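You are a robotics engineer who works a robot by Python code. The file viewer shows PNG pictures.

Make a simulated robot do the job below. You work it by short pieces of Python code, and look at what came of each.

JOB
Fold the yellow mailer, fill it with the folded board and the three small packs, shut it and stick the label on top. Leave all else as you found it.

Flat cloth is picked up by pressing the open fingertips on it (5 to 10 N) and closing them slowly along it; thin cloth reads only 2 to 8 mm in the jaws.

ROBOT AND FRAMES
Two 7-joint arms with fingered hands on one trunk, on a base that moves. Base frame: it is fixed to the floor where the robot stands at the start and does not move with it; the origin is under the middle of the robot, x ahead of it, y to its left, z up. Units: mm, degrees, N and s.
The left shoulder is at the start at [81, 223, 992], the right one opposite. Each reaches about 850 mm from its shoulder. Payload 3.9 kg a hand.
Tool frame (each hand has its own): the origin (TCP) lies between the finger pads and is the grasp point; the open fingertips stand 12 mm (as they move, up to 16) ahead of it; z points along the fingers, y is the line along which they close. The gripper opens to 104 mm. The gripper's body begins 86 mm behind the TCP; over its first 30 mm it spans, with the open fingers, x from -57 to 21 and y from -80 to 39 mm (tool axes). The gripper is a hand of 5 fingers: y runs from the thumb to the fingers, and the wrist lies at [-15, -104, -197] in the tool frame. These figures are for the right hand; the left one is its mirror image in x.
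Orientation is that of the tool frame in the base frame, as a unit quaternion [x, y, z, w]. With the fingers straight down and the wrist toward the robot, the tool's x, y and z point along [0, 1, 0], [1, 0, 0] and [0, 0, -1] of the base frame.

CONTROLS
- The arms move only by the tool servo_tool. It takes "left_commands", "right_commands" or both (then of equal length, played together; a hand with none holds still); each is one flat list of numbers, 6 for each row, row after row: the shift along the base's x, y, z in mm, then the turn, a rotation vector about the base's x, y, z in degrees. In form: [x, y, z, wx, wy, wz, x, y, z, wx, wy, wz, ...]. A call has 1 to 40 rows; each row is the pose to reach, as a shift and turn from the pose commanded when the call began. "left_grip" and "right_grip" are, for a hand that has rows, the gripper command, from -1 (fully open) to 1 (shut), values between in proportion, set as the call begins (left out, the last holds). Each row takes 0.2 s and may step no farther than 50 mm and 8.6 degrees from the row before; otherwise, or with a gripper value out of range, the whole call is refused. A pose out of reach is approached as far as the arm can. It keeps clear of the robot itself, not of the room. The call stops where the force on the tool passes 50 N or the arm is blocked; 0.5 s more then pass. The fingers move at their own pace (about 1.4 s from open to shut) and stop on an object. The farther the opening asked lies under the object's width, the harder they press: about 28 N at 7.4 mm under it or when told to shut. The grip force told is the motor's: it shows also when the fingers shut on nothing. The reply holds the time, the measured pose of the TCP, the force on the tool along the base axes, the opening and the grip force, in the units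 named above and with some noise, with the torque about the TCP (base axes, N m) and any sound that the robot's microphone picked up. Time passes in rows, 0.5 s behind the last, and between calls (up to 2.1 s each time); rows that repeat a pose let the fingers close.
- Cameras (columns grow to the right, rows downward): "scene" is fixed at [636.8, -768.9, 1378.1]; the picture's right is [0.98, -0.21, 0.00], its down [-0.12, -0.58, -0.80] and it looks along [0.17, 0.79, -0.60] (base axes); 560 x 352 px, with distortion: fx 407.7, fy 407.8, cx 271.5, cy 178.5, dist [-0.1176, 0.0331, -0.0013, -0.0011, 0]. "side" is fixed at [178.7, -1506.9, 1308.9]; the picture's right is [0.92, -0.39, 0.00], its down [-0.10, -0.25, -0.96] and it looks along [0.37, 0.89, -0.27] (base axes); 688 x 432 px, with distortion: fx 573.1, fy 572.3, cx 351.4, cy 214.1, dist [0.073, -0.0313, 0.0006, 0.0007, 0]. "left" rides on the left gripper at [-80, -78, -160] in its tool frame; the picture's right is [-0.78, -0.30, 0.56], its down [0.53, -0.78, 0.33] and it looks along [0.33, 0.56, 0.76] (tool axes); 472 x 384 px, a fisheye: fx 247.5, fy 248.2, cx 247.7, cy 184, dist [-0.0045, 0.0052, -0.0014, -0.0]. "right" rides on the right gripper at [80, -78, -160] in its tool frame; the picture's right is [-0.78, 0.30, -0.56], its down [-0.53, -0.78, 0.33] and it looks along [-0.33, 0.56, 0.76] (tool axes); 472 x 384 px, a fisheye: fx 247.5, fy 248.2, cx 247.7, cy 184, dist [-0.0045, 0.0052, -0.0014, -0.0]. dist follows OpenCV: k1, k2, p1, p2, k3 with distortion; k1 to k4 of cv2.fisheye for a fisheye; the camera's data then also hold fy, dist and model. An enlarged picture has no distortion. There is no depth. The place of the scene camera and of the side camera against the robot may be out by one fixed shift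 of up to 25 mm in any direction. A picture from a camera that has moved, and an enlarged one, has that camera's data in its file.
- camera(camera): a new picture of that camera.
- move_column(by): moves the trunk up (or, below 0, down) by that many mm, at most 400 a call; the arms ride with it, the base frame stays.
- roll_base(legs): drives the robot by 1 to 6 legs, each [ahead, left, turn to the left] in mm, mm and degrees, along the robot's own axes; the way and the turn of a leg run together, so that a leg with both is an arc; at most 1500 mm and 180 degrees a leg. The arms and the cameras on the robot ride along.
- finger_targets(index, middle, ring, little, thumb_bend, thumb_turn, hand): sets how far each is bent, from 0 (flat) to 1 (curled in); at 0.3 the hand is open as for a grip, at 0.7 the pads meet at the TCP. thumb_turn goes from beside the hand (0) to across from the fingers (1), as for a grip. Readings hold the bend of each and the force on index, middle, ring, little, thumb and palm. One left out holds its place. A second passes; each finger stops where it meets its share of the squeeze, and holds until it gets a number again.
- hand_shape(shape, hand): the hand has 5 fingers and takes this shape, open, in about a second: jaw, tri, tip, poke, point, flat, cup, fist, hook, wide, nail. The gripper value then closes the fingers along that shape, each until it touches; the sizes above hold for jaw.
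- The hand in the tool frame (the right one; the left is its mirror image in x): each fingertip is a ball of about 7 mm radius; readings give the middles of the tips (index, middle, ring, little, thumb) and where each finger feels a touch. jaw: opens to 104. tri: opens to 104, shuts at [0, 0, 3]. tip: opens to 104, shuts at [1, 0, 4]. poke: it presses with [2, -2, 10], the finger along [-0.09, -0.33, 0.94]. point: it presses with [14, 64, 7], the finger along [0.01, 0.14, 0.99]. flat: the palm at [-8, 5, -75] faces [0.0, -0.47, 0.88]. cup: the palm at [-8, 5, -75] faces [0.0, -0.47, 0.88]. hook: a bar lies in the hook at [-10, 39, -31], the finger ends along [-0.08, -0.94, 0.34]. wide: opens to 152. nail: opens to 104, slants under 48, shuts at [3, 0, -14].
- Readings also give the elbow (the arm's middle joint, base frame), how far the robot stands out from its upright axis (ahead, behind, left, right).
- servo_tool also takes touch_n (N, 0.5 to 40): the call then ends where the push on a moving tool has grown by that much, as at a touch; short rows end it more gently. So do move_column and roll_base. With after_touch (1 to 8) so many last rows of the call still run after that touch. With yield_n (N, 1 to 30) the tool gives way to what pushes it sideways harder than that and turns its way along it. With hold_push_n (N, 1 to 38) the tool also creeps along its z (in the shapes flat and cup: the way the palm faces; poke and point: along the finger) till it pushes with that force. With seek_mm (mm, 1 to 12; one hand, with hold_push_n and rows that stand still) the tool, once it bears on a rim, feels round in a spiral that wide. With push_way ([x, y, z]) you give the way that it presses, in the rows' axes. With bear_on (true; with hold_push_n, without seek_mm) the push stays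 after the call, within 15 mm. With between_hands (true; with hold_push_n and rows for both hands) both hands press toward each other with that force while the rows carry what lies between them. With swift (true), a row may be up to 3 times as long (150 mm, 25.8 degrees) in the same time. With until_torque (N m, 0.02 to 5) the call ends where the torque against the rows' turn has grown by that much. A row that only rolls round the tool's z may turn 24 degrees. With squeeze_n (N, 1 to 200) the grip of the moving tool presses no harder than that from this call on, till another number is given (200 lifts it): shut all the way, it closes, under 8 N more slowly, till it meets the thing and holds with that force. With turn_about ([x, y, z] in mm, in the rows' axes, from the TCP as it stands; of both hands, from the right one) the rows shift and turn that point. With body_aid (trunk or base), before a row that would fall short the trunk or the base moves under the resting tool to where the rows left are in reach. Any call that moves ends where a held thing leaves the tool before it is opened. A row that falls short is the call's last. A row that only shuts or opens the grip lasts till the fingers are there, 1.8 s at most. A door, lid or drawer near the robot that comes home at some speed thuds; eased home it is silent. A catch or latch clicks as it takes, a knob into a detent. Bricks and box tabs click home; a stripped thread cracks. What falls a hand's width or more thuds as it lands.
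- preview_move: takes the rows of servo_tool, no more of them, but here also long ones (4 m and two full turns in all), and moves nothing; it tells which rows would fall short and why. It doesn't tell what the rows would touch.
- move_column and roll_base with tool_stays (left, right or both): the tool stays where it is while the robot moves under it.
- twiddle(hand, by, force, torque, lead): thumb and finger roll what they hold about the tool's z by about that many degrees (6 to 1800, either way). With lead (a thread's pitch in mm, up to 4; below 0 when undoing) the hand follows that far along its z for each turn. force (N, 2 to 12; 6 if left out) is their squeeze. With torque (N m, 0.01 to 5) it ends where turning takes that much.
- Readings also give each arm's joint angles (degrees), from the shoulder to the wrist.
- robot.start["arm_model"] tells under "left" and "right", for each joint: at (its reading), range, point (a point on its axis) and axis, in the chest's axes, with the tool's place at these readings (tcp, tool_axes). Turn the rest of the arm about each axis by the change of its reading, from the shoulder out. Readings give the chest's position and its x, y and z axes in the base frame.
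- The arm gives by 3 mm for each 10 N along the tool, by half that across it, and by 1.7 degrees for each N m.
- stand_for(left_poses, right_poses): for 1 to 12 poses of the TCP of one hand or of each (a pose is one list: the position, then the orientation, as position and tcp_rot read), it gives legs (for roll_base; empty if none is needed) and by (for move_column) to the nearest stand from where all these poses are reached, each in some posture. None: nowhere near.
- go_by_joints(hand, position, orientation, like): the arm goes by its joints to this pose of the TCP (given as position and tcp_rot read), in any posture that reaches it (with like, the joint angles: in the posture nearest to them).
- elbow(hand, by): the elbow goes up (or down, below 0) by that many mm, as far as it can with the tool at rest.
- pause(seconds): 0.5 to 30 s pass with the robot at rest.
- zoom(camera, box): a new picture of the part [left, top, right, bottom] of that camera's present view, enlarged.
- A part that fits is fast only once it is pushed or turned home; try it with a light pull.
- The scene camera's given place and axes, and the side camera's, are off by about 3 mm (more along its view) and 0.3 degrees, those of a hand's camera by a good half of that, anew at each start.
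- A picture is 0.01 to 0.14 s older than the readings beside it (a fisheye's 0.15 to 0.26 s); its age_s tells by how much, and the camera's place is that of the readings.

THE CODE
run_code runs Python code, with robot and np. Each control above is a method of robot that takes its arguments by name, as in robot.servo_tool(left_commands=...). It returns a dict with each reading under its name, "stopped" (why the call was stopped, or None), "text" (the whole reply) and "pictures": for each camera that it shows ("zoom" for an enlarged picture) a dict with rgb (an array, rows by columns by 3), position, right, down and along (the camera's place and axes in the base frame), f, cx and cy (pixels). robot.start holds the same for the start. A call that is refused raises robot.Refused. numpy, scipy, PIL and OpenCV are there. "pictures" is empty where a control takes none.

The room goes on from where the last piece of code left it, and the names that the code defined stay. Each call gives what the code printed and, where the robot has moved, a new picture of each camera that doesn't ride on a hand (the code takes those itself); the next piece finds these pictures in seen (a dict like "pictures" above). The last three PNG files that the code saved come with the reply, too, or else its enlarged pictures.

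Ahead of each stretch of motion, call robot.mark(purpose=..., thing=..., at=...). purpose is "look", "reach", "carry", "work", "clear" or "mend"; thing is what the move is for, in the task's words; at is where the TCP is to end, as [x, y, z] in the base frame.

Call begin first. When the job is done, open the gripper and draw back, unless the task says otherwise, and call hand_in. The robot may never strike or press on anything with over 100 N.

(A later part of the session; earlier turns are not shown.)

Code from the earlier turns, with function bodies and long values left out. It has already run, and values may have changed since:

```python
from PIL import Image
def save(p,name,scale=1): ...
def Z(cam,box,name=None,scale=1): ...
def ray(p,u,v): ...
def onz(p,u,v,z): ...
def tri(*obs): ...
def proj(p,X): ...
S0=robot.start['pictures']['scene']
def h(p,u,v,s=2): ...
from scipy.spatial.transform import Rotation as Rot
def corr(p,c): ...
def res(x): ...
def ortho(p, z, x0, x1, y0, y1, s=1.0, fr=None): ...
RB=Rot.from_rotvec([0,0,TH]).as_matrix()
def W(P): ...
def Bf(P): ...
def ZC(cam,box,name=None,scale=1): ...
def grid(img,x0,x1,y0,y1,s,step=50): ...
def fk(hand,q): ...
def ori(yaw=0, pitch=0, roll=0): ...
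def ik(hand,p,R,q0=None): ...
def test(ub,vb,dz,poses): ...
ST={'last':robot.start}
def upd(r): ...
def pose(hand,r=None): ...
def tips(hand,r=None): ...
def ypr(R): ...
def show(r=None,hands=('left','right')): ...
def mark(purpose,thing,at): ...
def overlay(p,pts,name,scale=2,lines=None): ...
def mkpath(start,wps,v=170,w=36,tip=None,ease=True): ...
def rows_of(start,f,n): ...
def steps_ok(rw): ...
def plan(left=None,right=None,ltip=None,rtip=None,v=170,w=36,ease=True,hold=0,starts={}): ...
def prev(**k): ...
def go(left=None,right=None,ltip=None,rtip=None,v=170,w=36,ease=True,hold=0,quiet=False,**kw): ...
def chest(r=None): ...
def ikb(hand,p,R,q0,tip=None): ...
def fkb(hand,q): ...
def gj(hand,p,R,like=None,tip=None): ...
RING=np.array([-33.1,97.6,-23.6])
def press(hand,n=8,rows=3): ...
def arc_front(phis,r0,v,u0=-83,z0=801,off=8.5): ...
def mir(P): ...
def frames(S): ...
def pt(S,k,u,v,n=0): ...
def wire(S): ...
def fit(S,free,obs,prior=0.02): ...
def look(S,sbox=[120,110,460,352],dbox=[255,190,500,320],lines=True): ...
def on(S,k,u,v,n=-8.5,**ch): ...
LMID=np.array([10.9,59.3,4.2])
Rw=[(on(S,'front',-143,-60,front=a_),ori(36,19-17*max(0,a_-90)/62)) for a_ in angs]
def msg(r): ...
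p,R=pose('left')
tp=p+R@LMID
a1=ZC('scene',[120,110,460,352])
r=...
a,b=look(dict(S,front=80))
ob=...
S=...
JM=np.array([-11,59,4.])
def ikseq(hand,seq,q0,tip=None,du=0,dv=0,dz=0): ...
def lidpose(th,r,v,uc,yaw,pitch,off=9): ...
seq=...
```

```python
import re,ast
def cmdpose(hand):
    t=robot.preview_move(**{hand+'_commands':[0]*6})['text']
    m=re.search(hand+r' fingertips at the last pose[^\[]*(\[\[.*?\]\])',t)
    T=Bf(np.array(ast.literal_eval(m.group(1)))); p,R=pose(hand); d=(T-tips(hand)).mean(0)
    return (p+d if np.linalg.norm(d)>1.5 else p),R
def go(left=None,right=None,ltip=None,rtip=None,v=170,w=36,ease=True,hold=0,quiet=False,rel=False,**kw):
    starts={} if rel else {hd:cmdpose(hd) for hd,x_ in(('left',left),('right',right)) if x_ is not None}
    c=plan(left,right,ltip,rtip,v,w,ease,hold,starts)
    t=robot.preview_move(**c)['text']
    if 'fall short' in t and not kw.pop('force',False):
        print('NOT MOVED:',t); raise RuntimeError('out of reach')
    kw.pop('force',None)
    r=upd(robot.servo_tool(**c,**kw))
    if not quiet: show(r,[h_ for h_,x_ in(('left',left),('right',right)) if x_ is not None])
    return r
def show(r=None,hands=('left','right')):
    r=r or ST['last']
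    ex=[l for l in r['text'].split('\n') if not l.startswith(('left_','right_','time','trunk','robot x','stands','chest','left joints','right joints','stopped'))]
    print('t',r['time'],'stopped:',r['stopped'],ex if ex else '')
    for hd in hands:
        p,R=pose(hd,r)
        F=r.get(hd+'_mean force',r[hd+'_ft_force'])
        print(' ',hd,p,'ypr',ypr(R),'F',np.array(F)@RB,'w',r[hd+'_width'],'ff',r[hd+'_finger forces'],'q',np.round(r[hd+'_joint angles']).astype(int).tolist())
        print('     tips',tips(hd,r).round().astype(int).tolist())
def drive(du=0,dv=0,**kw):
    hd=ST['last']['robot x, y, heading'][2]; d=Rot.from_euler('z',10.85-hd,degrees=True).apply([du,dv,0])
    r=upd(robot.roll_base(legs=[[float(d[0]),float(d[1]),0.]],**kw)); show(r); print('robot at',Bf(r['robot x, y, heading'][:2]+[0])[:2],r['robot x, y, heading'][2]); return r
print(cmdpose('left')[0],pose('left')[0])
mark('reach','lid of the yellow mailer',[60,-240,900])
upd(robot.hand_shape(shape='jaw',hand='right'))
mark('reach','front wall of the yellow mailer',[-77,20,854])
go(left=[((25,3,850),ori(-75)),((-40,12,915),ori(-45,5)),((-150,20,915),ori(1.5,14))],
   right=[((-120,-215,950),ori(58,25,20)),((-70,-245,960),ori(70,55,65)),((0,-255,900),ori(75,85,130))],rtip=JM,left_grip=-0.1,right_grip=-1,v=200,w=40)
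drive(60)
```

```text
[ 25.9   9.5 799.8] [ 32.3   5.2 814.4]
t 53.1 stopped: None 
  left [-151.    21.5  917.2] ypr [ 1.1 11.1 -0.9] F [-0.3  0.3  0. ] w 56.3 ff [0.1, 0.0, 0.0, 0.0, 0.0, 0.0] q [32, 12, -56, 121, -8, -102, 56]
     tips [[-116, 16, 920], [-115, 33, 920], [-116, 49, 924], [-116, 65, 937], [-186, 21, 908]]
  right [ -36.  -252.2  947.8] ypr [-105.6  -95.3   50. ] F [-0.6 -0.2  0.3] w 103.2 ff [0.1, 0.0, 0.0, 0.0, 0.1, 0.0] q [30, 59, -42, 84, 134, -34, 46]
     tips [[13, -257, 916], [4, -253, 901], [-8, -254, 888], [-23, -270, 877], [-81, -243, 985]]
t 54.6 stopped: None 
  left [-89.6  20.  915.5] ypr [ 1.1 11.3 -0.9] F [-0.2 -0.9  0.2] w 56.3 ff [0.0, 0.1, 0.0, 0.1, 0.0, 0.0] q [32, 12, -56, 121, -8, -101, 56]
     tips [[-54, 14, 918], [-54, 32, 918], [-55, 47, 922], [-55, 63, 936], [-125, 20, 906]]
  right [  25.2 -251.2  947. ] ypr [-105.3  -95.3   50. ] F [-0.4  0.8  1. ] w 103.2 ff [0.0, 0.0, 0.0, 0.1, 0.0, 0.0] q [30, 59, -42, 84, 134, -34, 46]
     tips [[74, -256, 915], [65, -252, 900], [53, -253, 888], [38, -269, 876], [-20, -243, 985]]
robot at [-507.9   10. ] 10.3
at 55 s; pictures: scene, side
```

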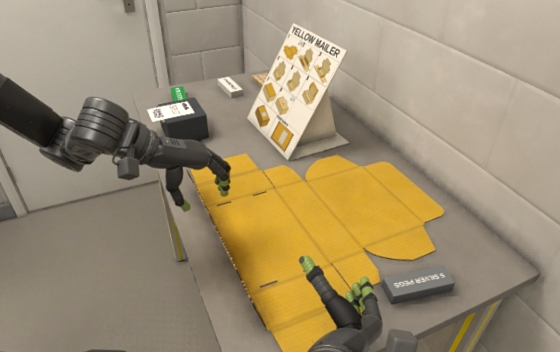

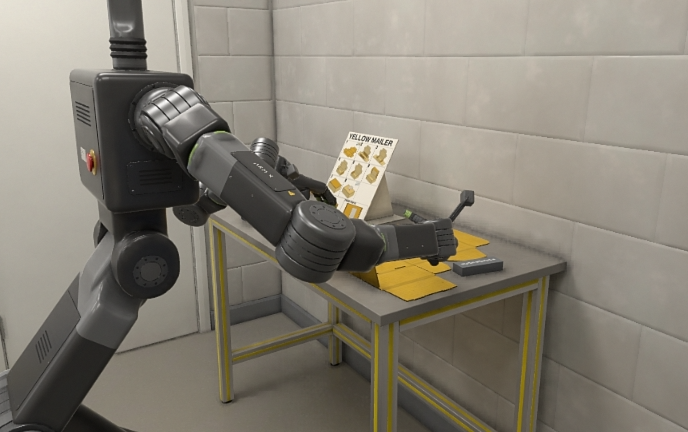

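```python
mark('reach','front wall of the yellow mailer',[-77,22,852])
go(left=[((-77,22,852),ori(1.5,14))],right=[((105,-245,862),ori(75,98,180))],rtip=JM,v=110,w=40)
r=upd(robot.servo_tool(left_commands=[0]*6,left_grip=1,squeeze_n=24)); show(r,['left']); msg(r)
a,b=look(S)
prev(left=[((-130,20,885),ori(1,16)),((-150,20,940),ori(0,20)),((-145,20,990),ori(0,24))])
```

```text
t 57.0 stopped: None 
  left [-77.2  21.9 852.2] ypr [ 1.4 14.   0.2] F [0.7 0.3 0.6] w 56.3 ff [0.0, 0.0, 0.0, 0.0, 0.0, 0.0] q [27, 15, -59, 113, -15, -89, 61]
     tips [[-42, 16, 857], [-41, 34, 857], [-43, 49, 861], [-43, 65, 875], [-112, 22, 841]]
  right [ 117.6 -243.8  919.9] ypr [-105.2  -82.1   -0. ] F [ 0.5 -0.9 -0.6] w 103.2 ff [0.0, 0.0, 0.0, 0.0, 0.1, 0.0] q [67, 37, -66, 41, 117, -72, 95]
     tips [[123, -250, 862], [106, -245, 860], [89, -244, 861], [69, -259, 866], [120, -234, 978]]
t 59.9 stopped: None 
  left [-76.9  21.9 852.5] ypr [ 1.2 14.1  0.2] F [-0.1 -0.  -0. ] w 0.1 ff [11.3, 6.3, 4.0, 0.1, 21.6, 0.0] q [27, 15, -59, 113, -15, -89, 61]
     tips [[-73, 17, 849], [-73, 31, 849], [-75, 49, 852], [-78, 65, 865], [-86, 22, 848]]
['left_mean force: [-0.05, -0.02, -0.04]', 'left_touch: [[-5.3, -1.8, 4.9], [9.1, -2.3, 4.0], [28.0, -3.4, 1.0], -, [0.3, -5.5, 2.5]]', 'right_mean force: [-0.02, 0.24, 0.01]']
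7 rows: every row is in reach
left fingertips at the last pose, as now bent (base frame): [[601.0, -208.0, 988.0], [598.0, -194.0, 988.0], [592.0, -176.0, 991.0], [584.0, -162.0, 1002.0], [588.0, -206.0, 985.0]]
at 60 s; pictures: scene, side, a.png, b.png
```

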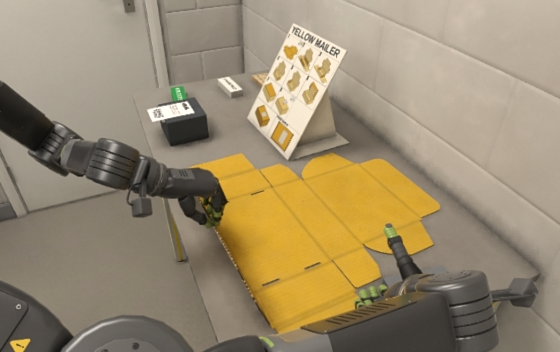

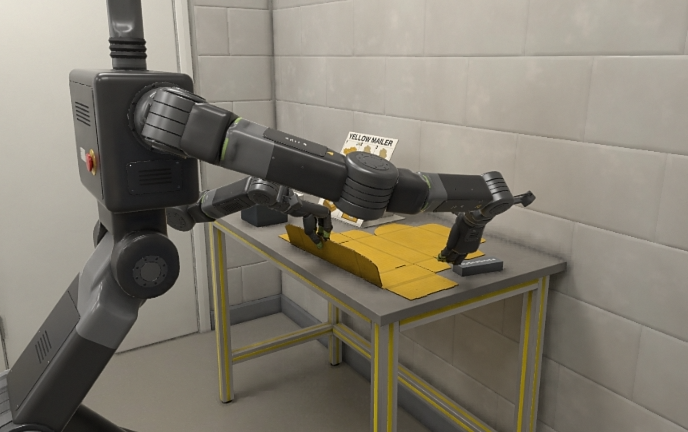

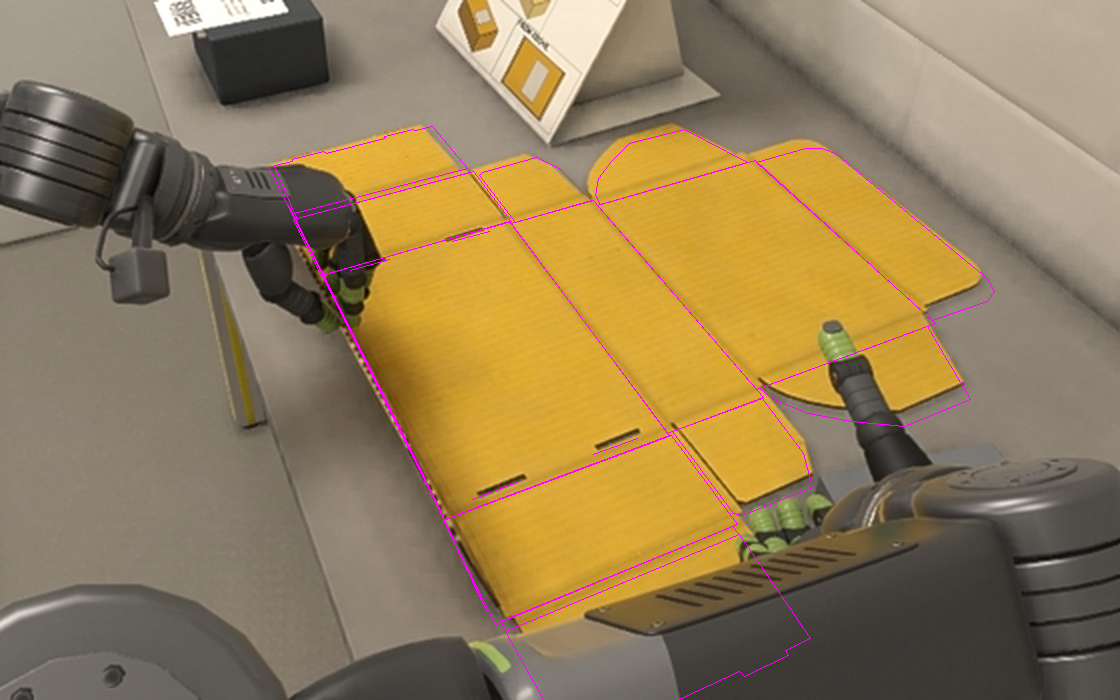

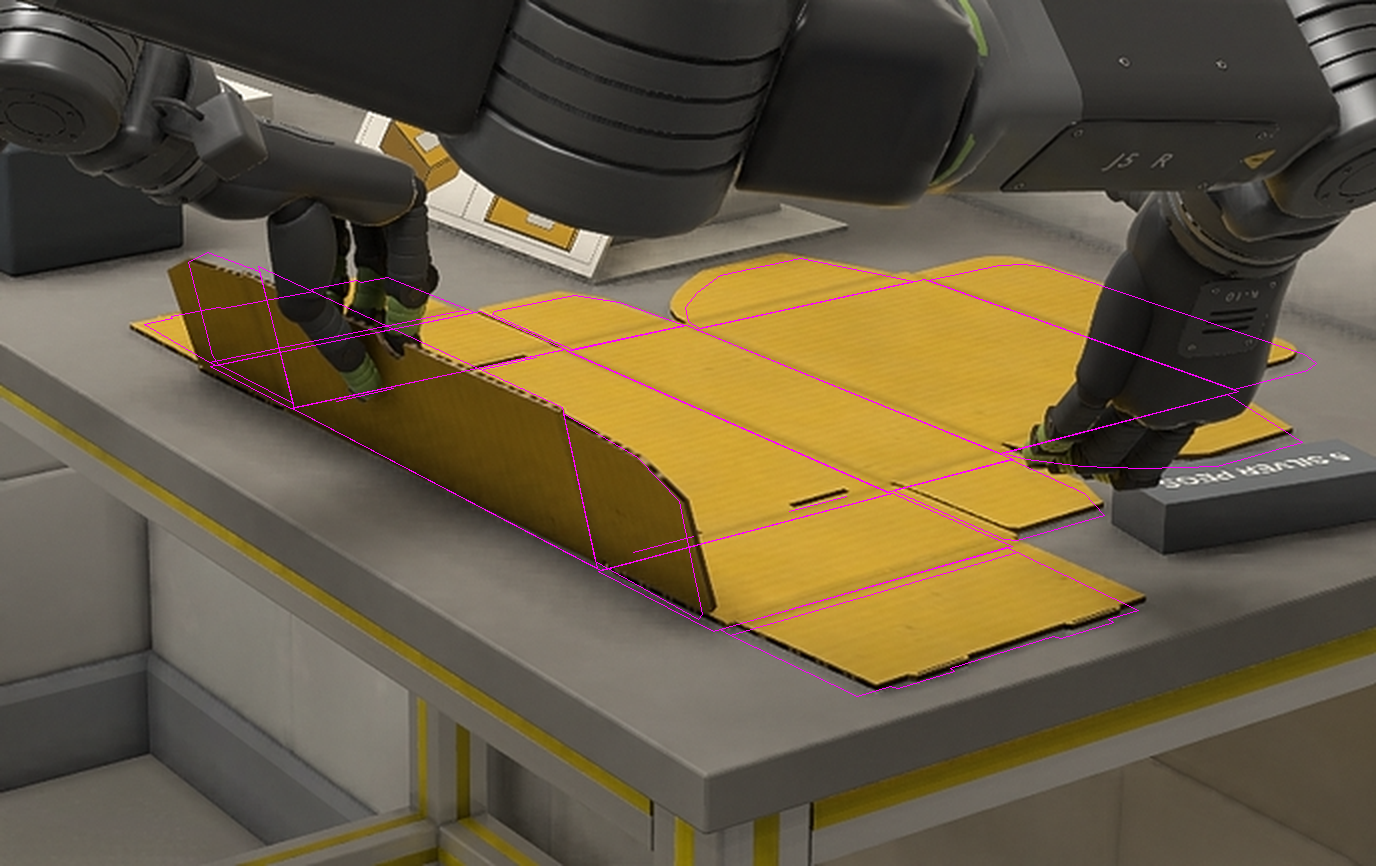

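```python
mark('work','yellow mailer: tilt it up by the front wall',[-155,22,975])
go(left=[((-125,22,878),ori(0,16)),((-152,22,925),ori(-2,20)),((-155,22,975),ori(-2,24))],v=90)
a,b=look(S,sbox=[100,80,460,352],dbox=[240,160,500,320],lines=False)
```

```text
t 62.6 stopped: None 
  left [-154.9   21.3  975. ] ypr [-1.8 23.8  0.1] F [-0.2 -0.4 -0.2] w 0.1 ff [13.1, 5.6, 3.2, 0.1, 22.2, 0.0] q [30, 12, -66, 138, -25, -110, 54]
     tips [[-150, 16, 973], [-151, 33, 972], [-153, 47, 976], [-156, 65, 987], [-161, 21, 970]]
at 63 s; pictures: scene, side, a.png, b.png
```

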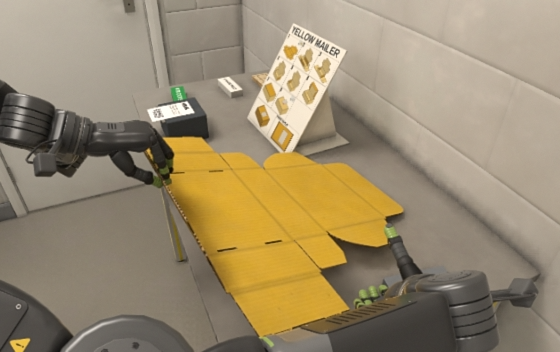

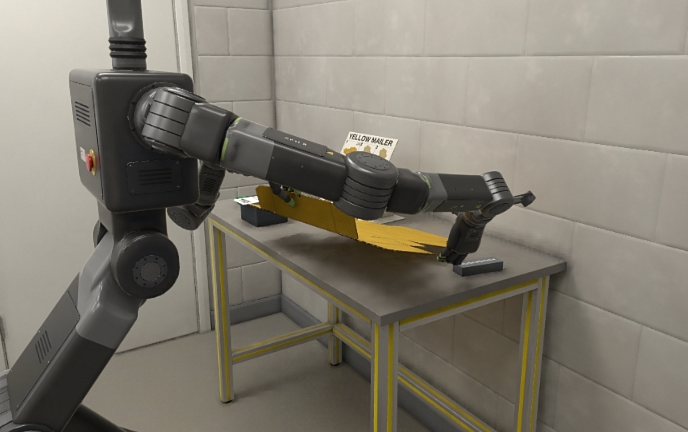

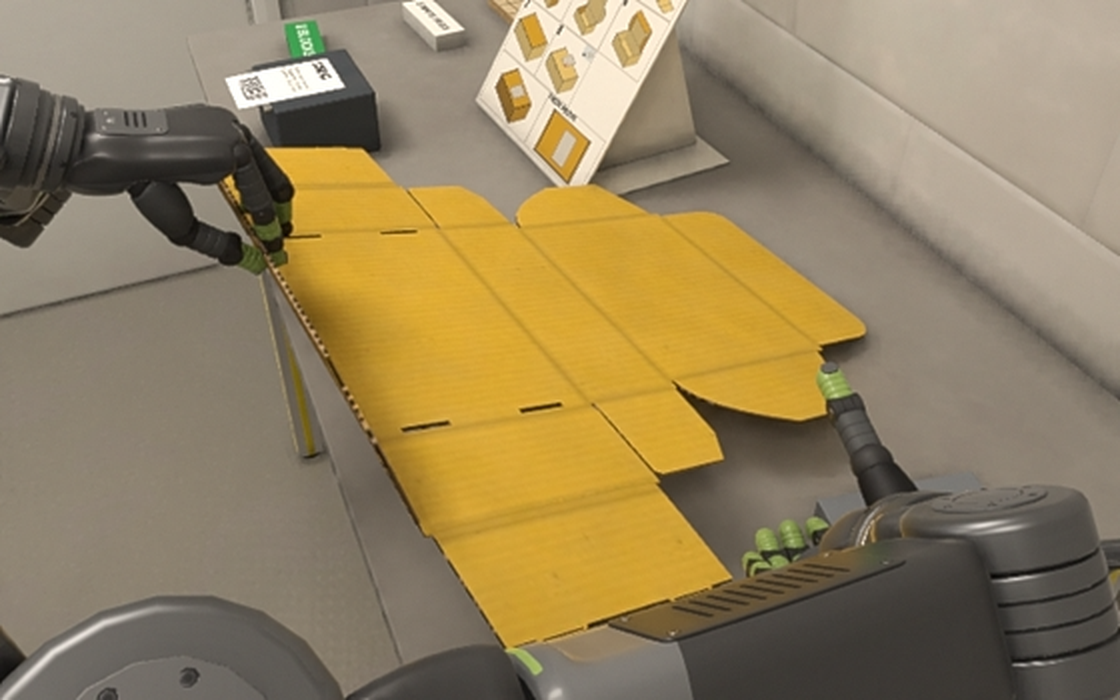

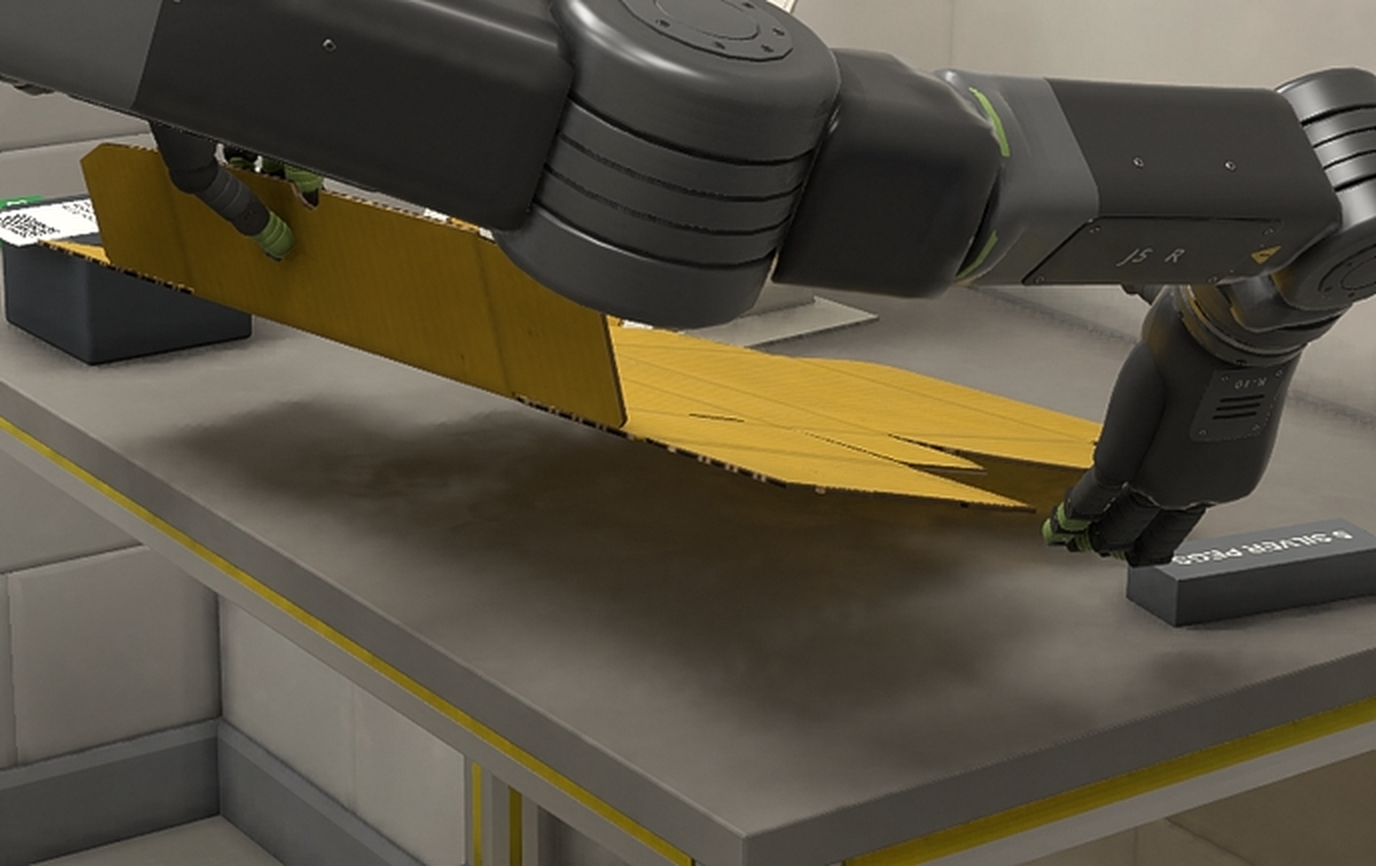

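```python
S2=dict(u=-60,v=0,z=95,yaw=0,tilt=16,roll=0,front=60,back=0,lid=0)
ob=[(h(a,541,408),'base',(43.5,-122,1.3)),(h(a,426,426),'base',(-43.5,-122,1.3)),(h(a,398,233),'base',(43.5,122,1.3)),(h(b,716,418),'base',(43.5,-122,1.3)),
(h(a,723,458),'ebR',(142,-203,1.3)),(h(b,986,469),'ebR',(142,-203,1.3)),(h(a,808,419),'wR',(230,-187,1.3)),(h(a,593,184),'wL',(288,187,1.3)),(h(a,822,347),'lid',(319,-117,1.3)),(h(a,864,325),'tuck',(390,-100,1.3)),
(h(b,625,424),'efR',(-87,-202)),(h(b,80,160),'efL',(-142,203)),(h(b,474,234),'front',(-160,-125.5)),(h(b,512,397),'base',(-81.5,-127)),(h(a,676,382),'lid',(160,-119,1.3)),(h(a,594,405),'base',(82,-127,1.3)),(h(b,1036,508),'inR',(76,-289.5,1.3))]
S2=fit(S2,['u','v','z','yaw','tilt','roll','front','back','lid','outR'],ob)
for q_ in((161,-117),(178,-151),(200,-169),(230,-187),(215,-110)): print(q_,pt(S2,'wR',*q_))
print(pt(S2,'ebR',142,-203),pt(S2,'inR',76,-289),pt(S2,'front',-81.5,0),pt(S2,'tuck',391,0))
overlay(a,None,'a.png',2,wire(S2))
```

```text
rms 0.86 {'u': -64.2, 'v': 3.9, 'z': 99.0, 'yaw': 5.8, 'tilt': 16.4, 'roll': -1.9, 'front': 59.3, 'back': 2.2, 'lid': 0.7, 'outR': -0.2}
(161, -117) [103.2 -96.5 861.2]
(178, -151) [ 123.4 -128.6  858.3]
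(200, -169) [ 146.6 -144.3  853.8]
(230, -187) [ 177.6 -159.2  847.3]
(215, -110) [154.6 -84.2 848.4]
[  94.3 -183.9  868.6] [  40.1 -275.9  887.2] [-142.   -4.  923.] [312.7  42.7 803.8]
at 63 s; pictures: a.png
```

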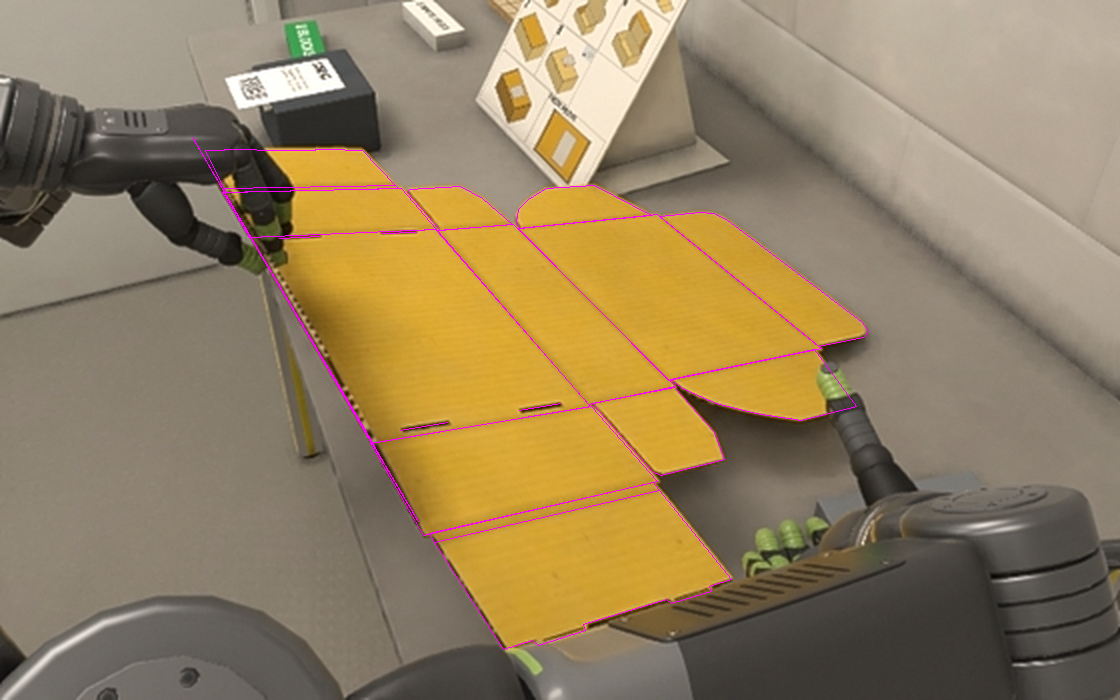

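```python
mark('reach','lid of the yellow mailer',[150,-140,890])
go(right=[((112,-228,838),ori(77,98,180)),((138,-140,831),ori(79,98,180))],rtip=JM,v=90)
mark('carry','yellow mailer',[-177,23,854])
go(left=[((-168,24,940),ori(-7,21)),((-176,24,890),ori(-8,17)),((-177,23,855),ori(-8,14))],v=80)
show(None,['right'])
a,b=look(dict(u=-82,v=0,front=76,back=10),sbox=[80,80,440,352],dbox=[240,170,490,320])
```

```text
t 64.9 stopped: None 
  right [ 149.6 -136.8  890.5] ypr [-101.3  -82.1    0.2] F [ 0.2 -1.2 -0.4] w 103.2 ff [0.0, 0.0, 0.1, 0.1, 0.0, 0.0] q [70, 17, -65, 19, 113, -72, 88]
     tips [[155, -143, 832], [138, -139, 830], [121, -139, 832], [103, -155, 836], [151, -127, 949]]
t 67.1 stopped: None 
  left [-175.5   22.3  856.1] ypr [-7.9 14.4 -0.3] F [-0.2  0.2  0.2] w 0.1 ff [17.9, 4.0, 1.1, 0.0, 22.2, 0.1] q [20, 22, -68, 130, -20, -91, 60]
     tips [[-171, 15, 852], [-172, 32, 854], [-174, 50, 857], [-170, 65, 869], [-183, 22, 852]]
t 67.1 stopped: None 
  right [ 149.6 -136.7  890.5] ypr [-100.8  -82.1    0.1] F [-1.2  0.4 -0.5] w 103.1 ff [1.0, 0.0, 0.0, 0.1, 0.0, 0.0] q [71, 15, -65, 15, 113, -74, 86]
     tips [[155, -143, 832], [138, -139, 830], [121, -139, 832], [103, -155, 836], [151, -127, 949]]
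at 67 s; pictures: scene, side, a.png, b.png
```

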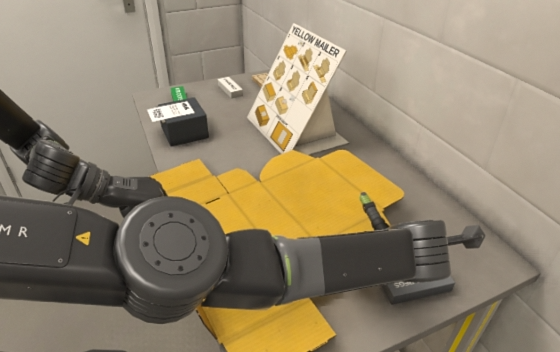

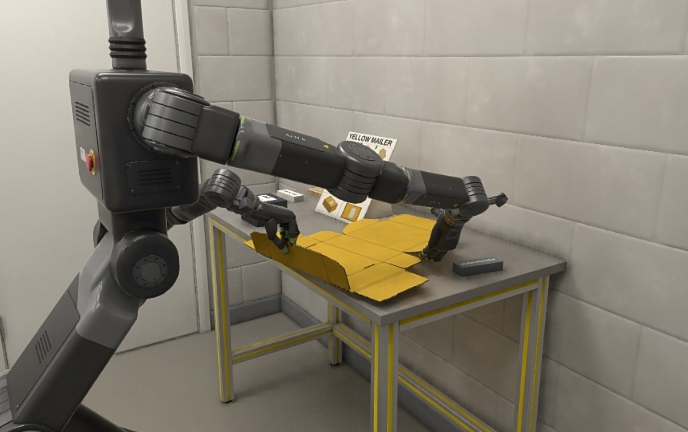

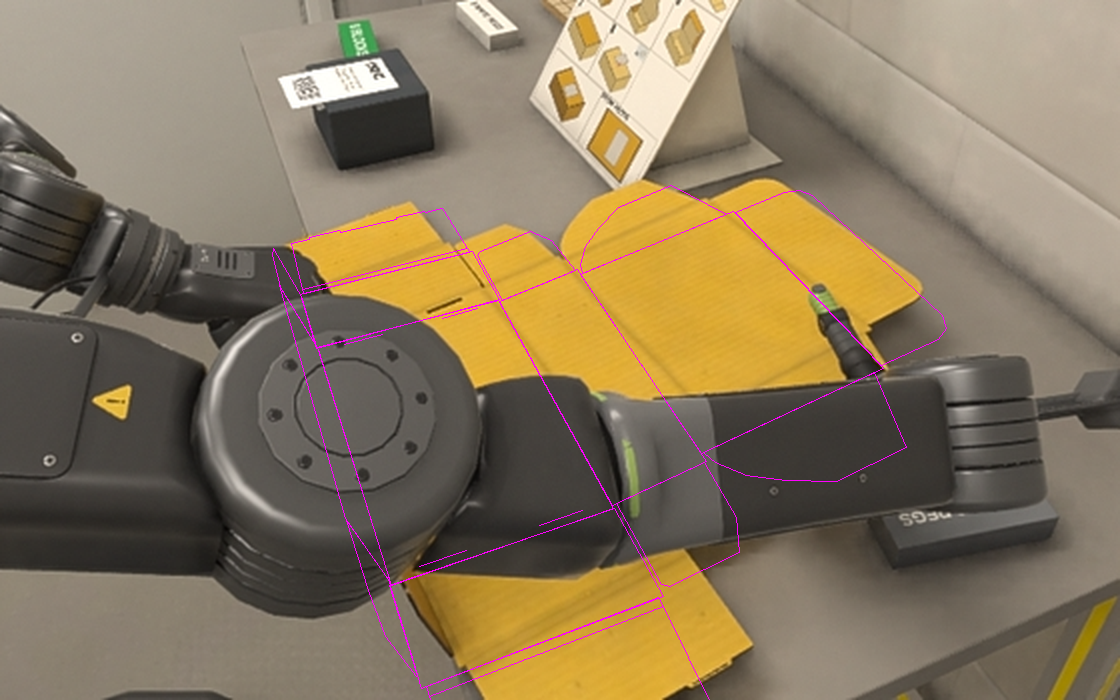

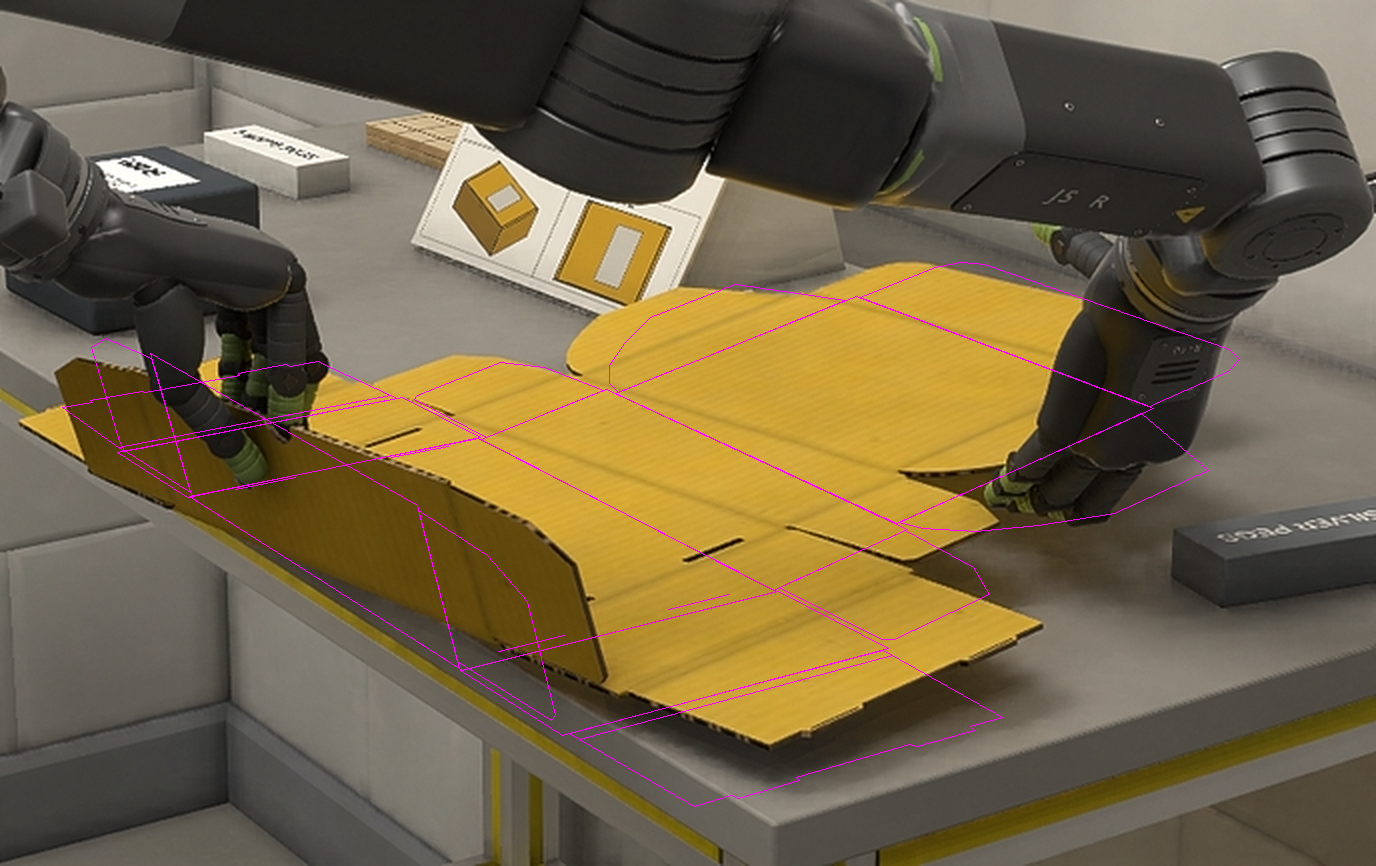

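```python
S2=dict(u=-80,v=10,z=10,yaw=7,tilt=-6,roll=-2,front=76,back=0,lid=0)
ob=[(h(a,445,305),'base',(43.5,122,1.3)),(h(b,393,437),'base',(43.5,122,1.3)),(h(b,713,550),'base',(43.5,-122,1.3)),(h(a,753,645),'inR',(76,-289.5,1.3)),(h(b,1043,625),'inR',(76,-289.5,1.3)),(h(b,768,742),'inR',(-76,-289.5,1.3)),
(h(a,411,203),'inL',(76,289.5,1.3)),(h(b,20,421),'inL',(-76,289.5,1.3)),(h(a,641,181),'wL',(288,187,1.3)),(h(a,871,325),'lid',(319,-117,1.3)),(h(b,997,521),'ebR',(142,-203,1.3)),(h(b,577,562),'efR',(-142,-203)),(h(b,56,372),'efL',(-142,203)),(h(b,900,470),'lid',(160,-119,1.3)),(h(b,787,526),'base',(82,-127,1.3))]
S2=fit(S2,['u','v','z','yaw','tilt','roll','front','back','lid'],ob)
print('wL tip',pt(S2,'wL',288,187),pt(S2,'wL',230,187),'wR',pt(S2,'wR',230,-187),'corners',pt(S2,'inL',-76,289),pt(S2,'inL',76,289),pt(S2,'inR',-76,-289))
R_,t_=frames(S2)['wR']; print([(R_.T@(t-t_)).round().tolist() for t in tips('right')])
overlay(a,None,'a.png',2,wire(S2))
z1=ZC('scene',[240,110,360,185]); 
im=overlay(z1,[[172,215,800],[365,226,800]],'b.png',2)
Image.fromarray(np.hstack([S0['rgb'][10:170,230:370],seen['scene']['rgb'][10:170,230:370]])).resize((1120,640),Image.LANCZOS).save('c.png')
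```

```text
rms 1.27 {'u': -79.2, 'v': 4.3, 'z': 10.7, 'yaw': 6.1, 'tilt': -3.7, 'roll': -2.3, 'front': 75.8, 'back': 3.1, 'lid': -1.6}
wL tip [186.5 220.9 830.3] [129.1 214.7 825.1] wR [ 167.8 -157.   840.1] corners [-184.6  283.5  795.2] [-33.7 299.6 805. ] [-124.7 -291.   818.4]
[[218.0, -171.0, -6.0], [202.0, -165.0, -6.0], [185.0, -164.0, -3.0], [165.0, -178.0, 2.0], [226.0, -160.0, 111.0]]
at 67 s; pictures: a.png, b.png, c.png
```

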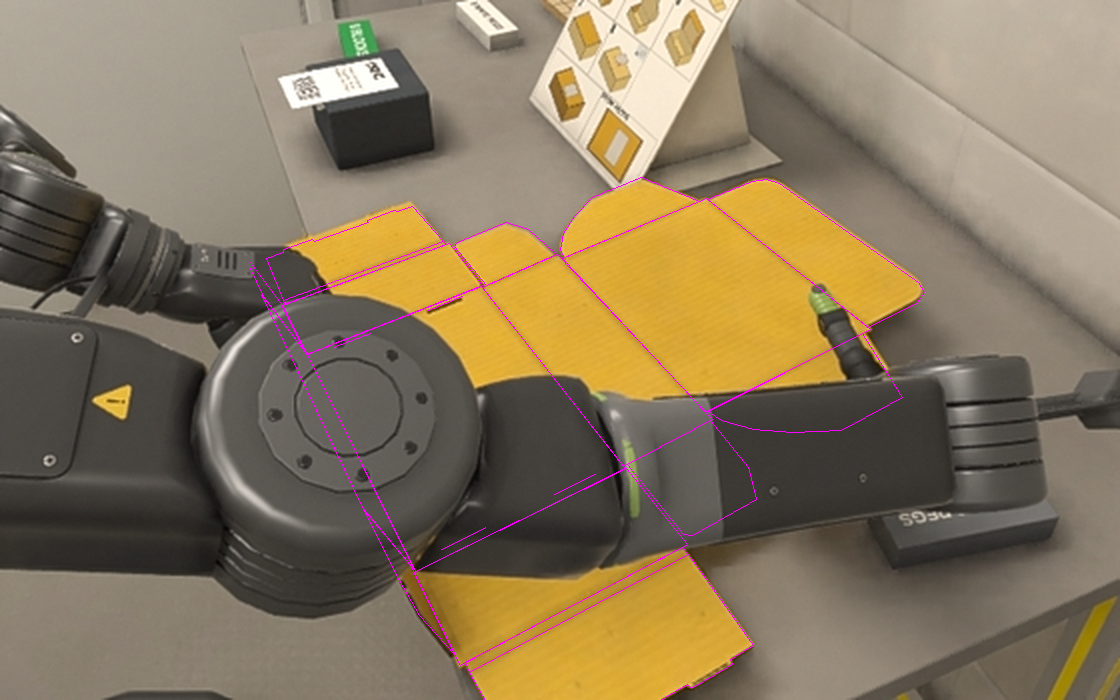

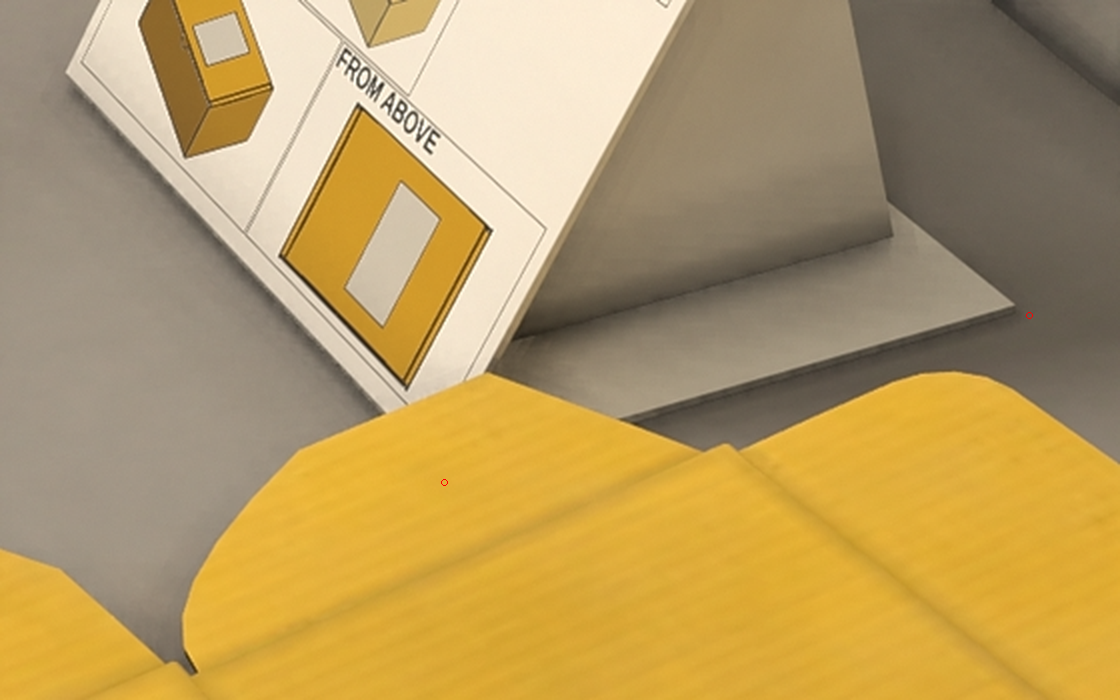

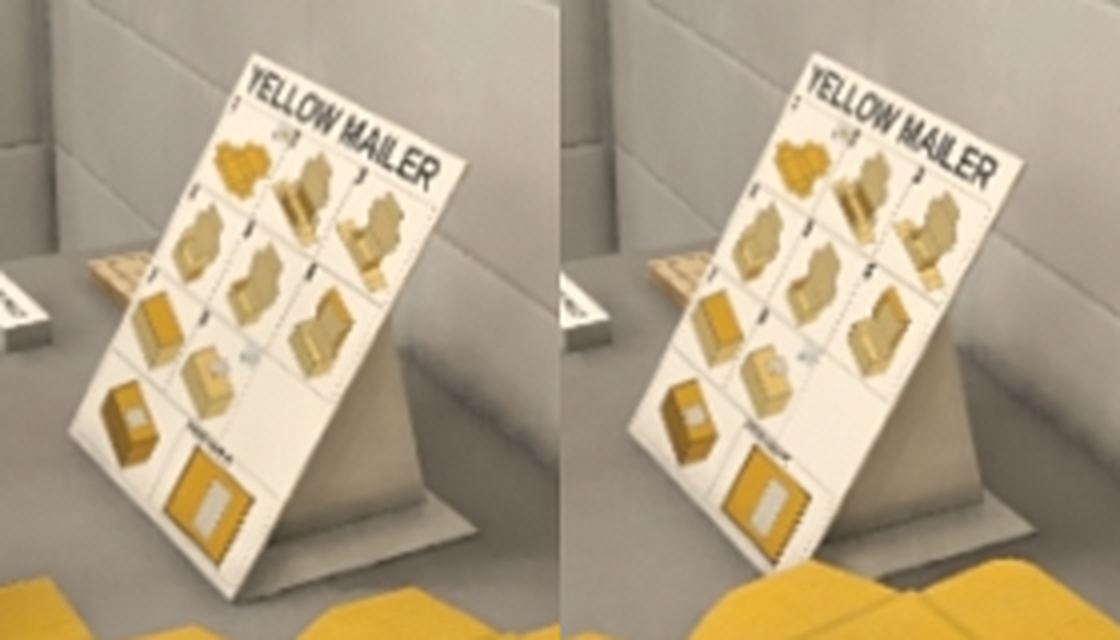

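```python
R2=robot.camera(camera='right')['pictures']['right']
overlay(R2,tips('right'),'a.png',2.2,wire(S2))
z2=Z('right',[190,110,330,230],'b.png',2)
```

```text
at 67 s; pictures: a.png, b.png
```

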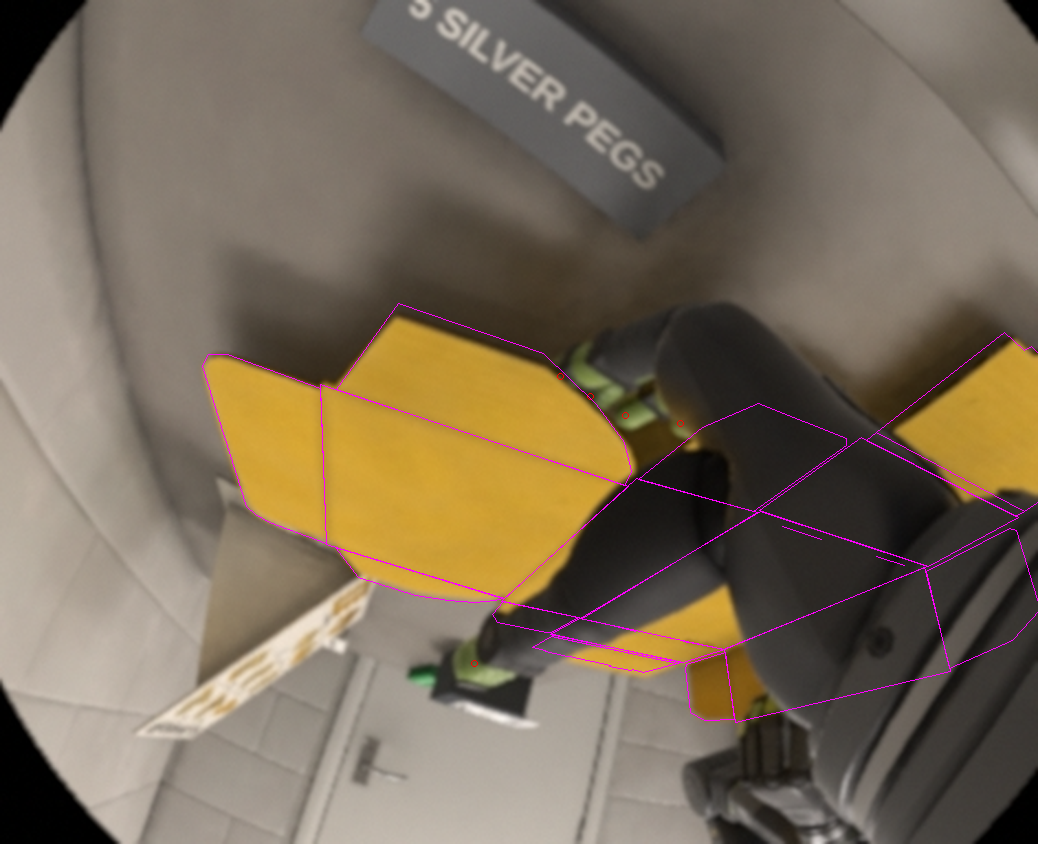

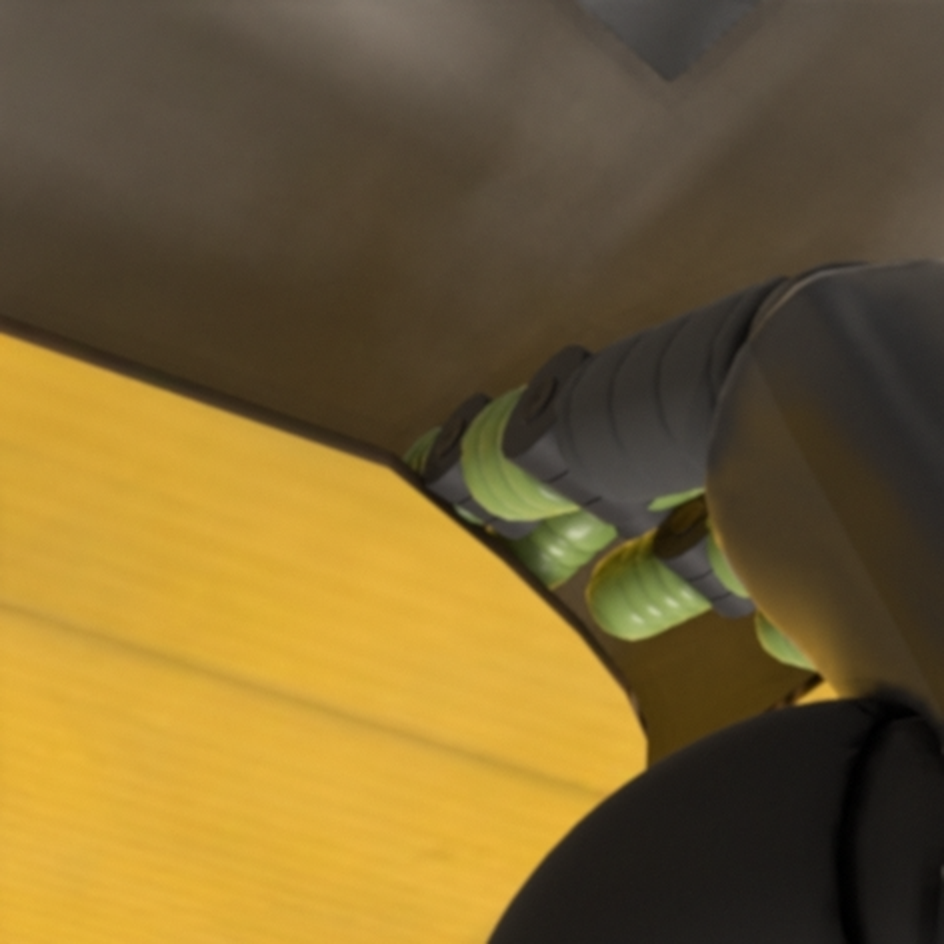

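```python
mark('carry','yellow mailer: turn it square to the table edge',[132,-171,887])
pR,RR=pose('right'); pL,RL=pose('left')
go(right=[(pR+[-17,-35,-3],RR)],left=[(pL+[-2,0,0],ori(-10,14))],v=45,rel=True)
R2=robot.camera(camera='right')['pictures']['right']
S3=dict(S2,u=-80,v=-5,yaw=0.3,z=9,tilt=-3.2)
a,b=look(S3,sbox=[80,80,440,352],dbox=[240,170,490,320])
z2=Z('right',[190,110,330,230],'c.png',1.5)
```

```text
t 69.4 stopped: None 
  left [-179.5   22.4  856.2] ypr [-9.9 13.8 -0.1] F [1.4 0.1 1.1] w 0.1 ff [16.7, 4.6, 1.9, 0.0, 22.8, 0.1] q [21, 23, -68, 130, -18, -91, 60]
     tips [[-176, 14, 852], [-174, 31, 853], [-176, 49, 855], [-172, 65, 869], [-188, 23, 852]]
  right [ 132.5 -172.2  887.6] ypr [-100.9  -82.     0.1] F [-0.5 -0.4  0.6] w 100.9 ff [0.3, 0.2, 0.1, 0.1, 0.0, 0.0] q [68, 24, -69, 28, 117, -72, 89]
     tips [[137, -180, 828], [121, -175, 829], [104, -175, 829], [85, -191, 833], [134, -162, 946]]
at 69 s; pictures: scene, side, a.png, b.png, c.png
```

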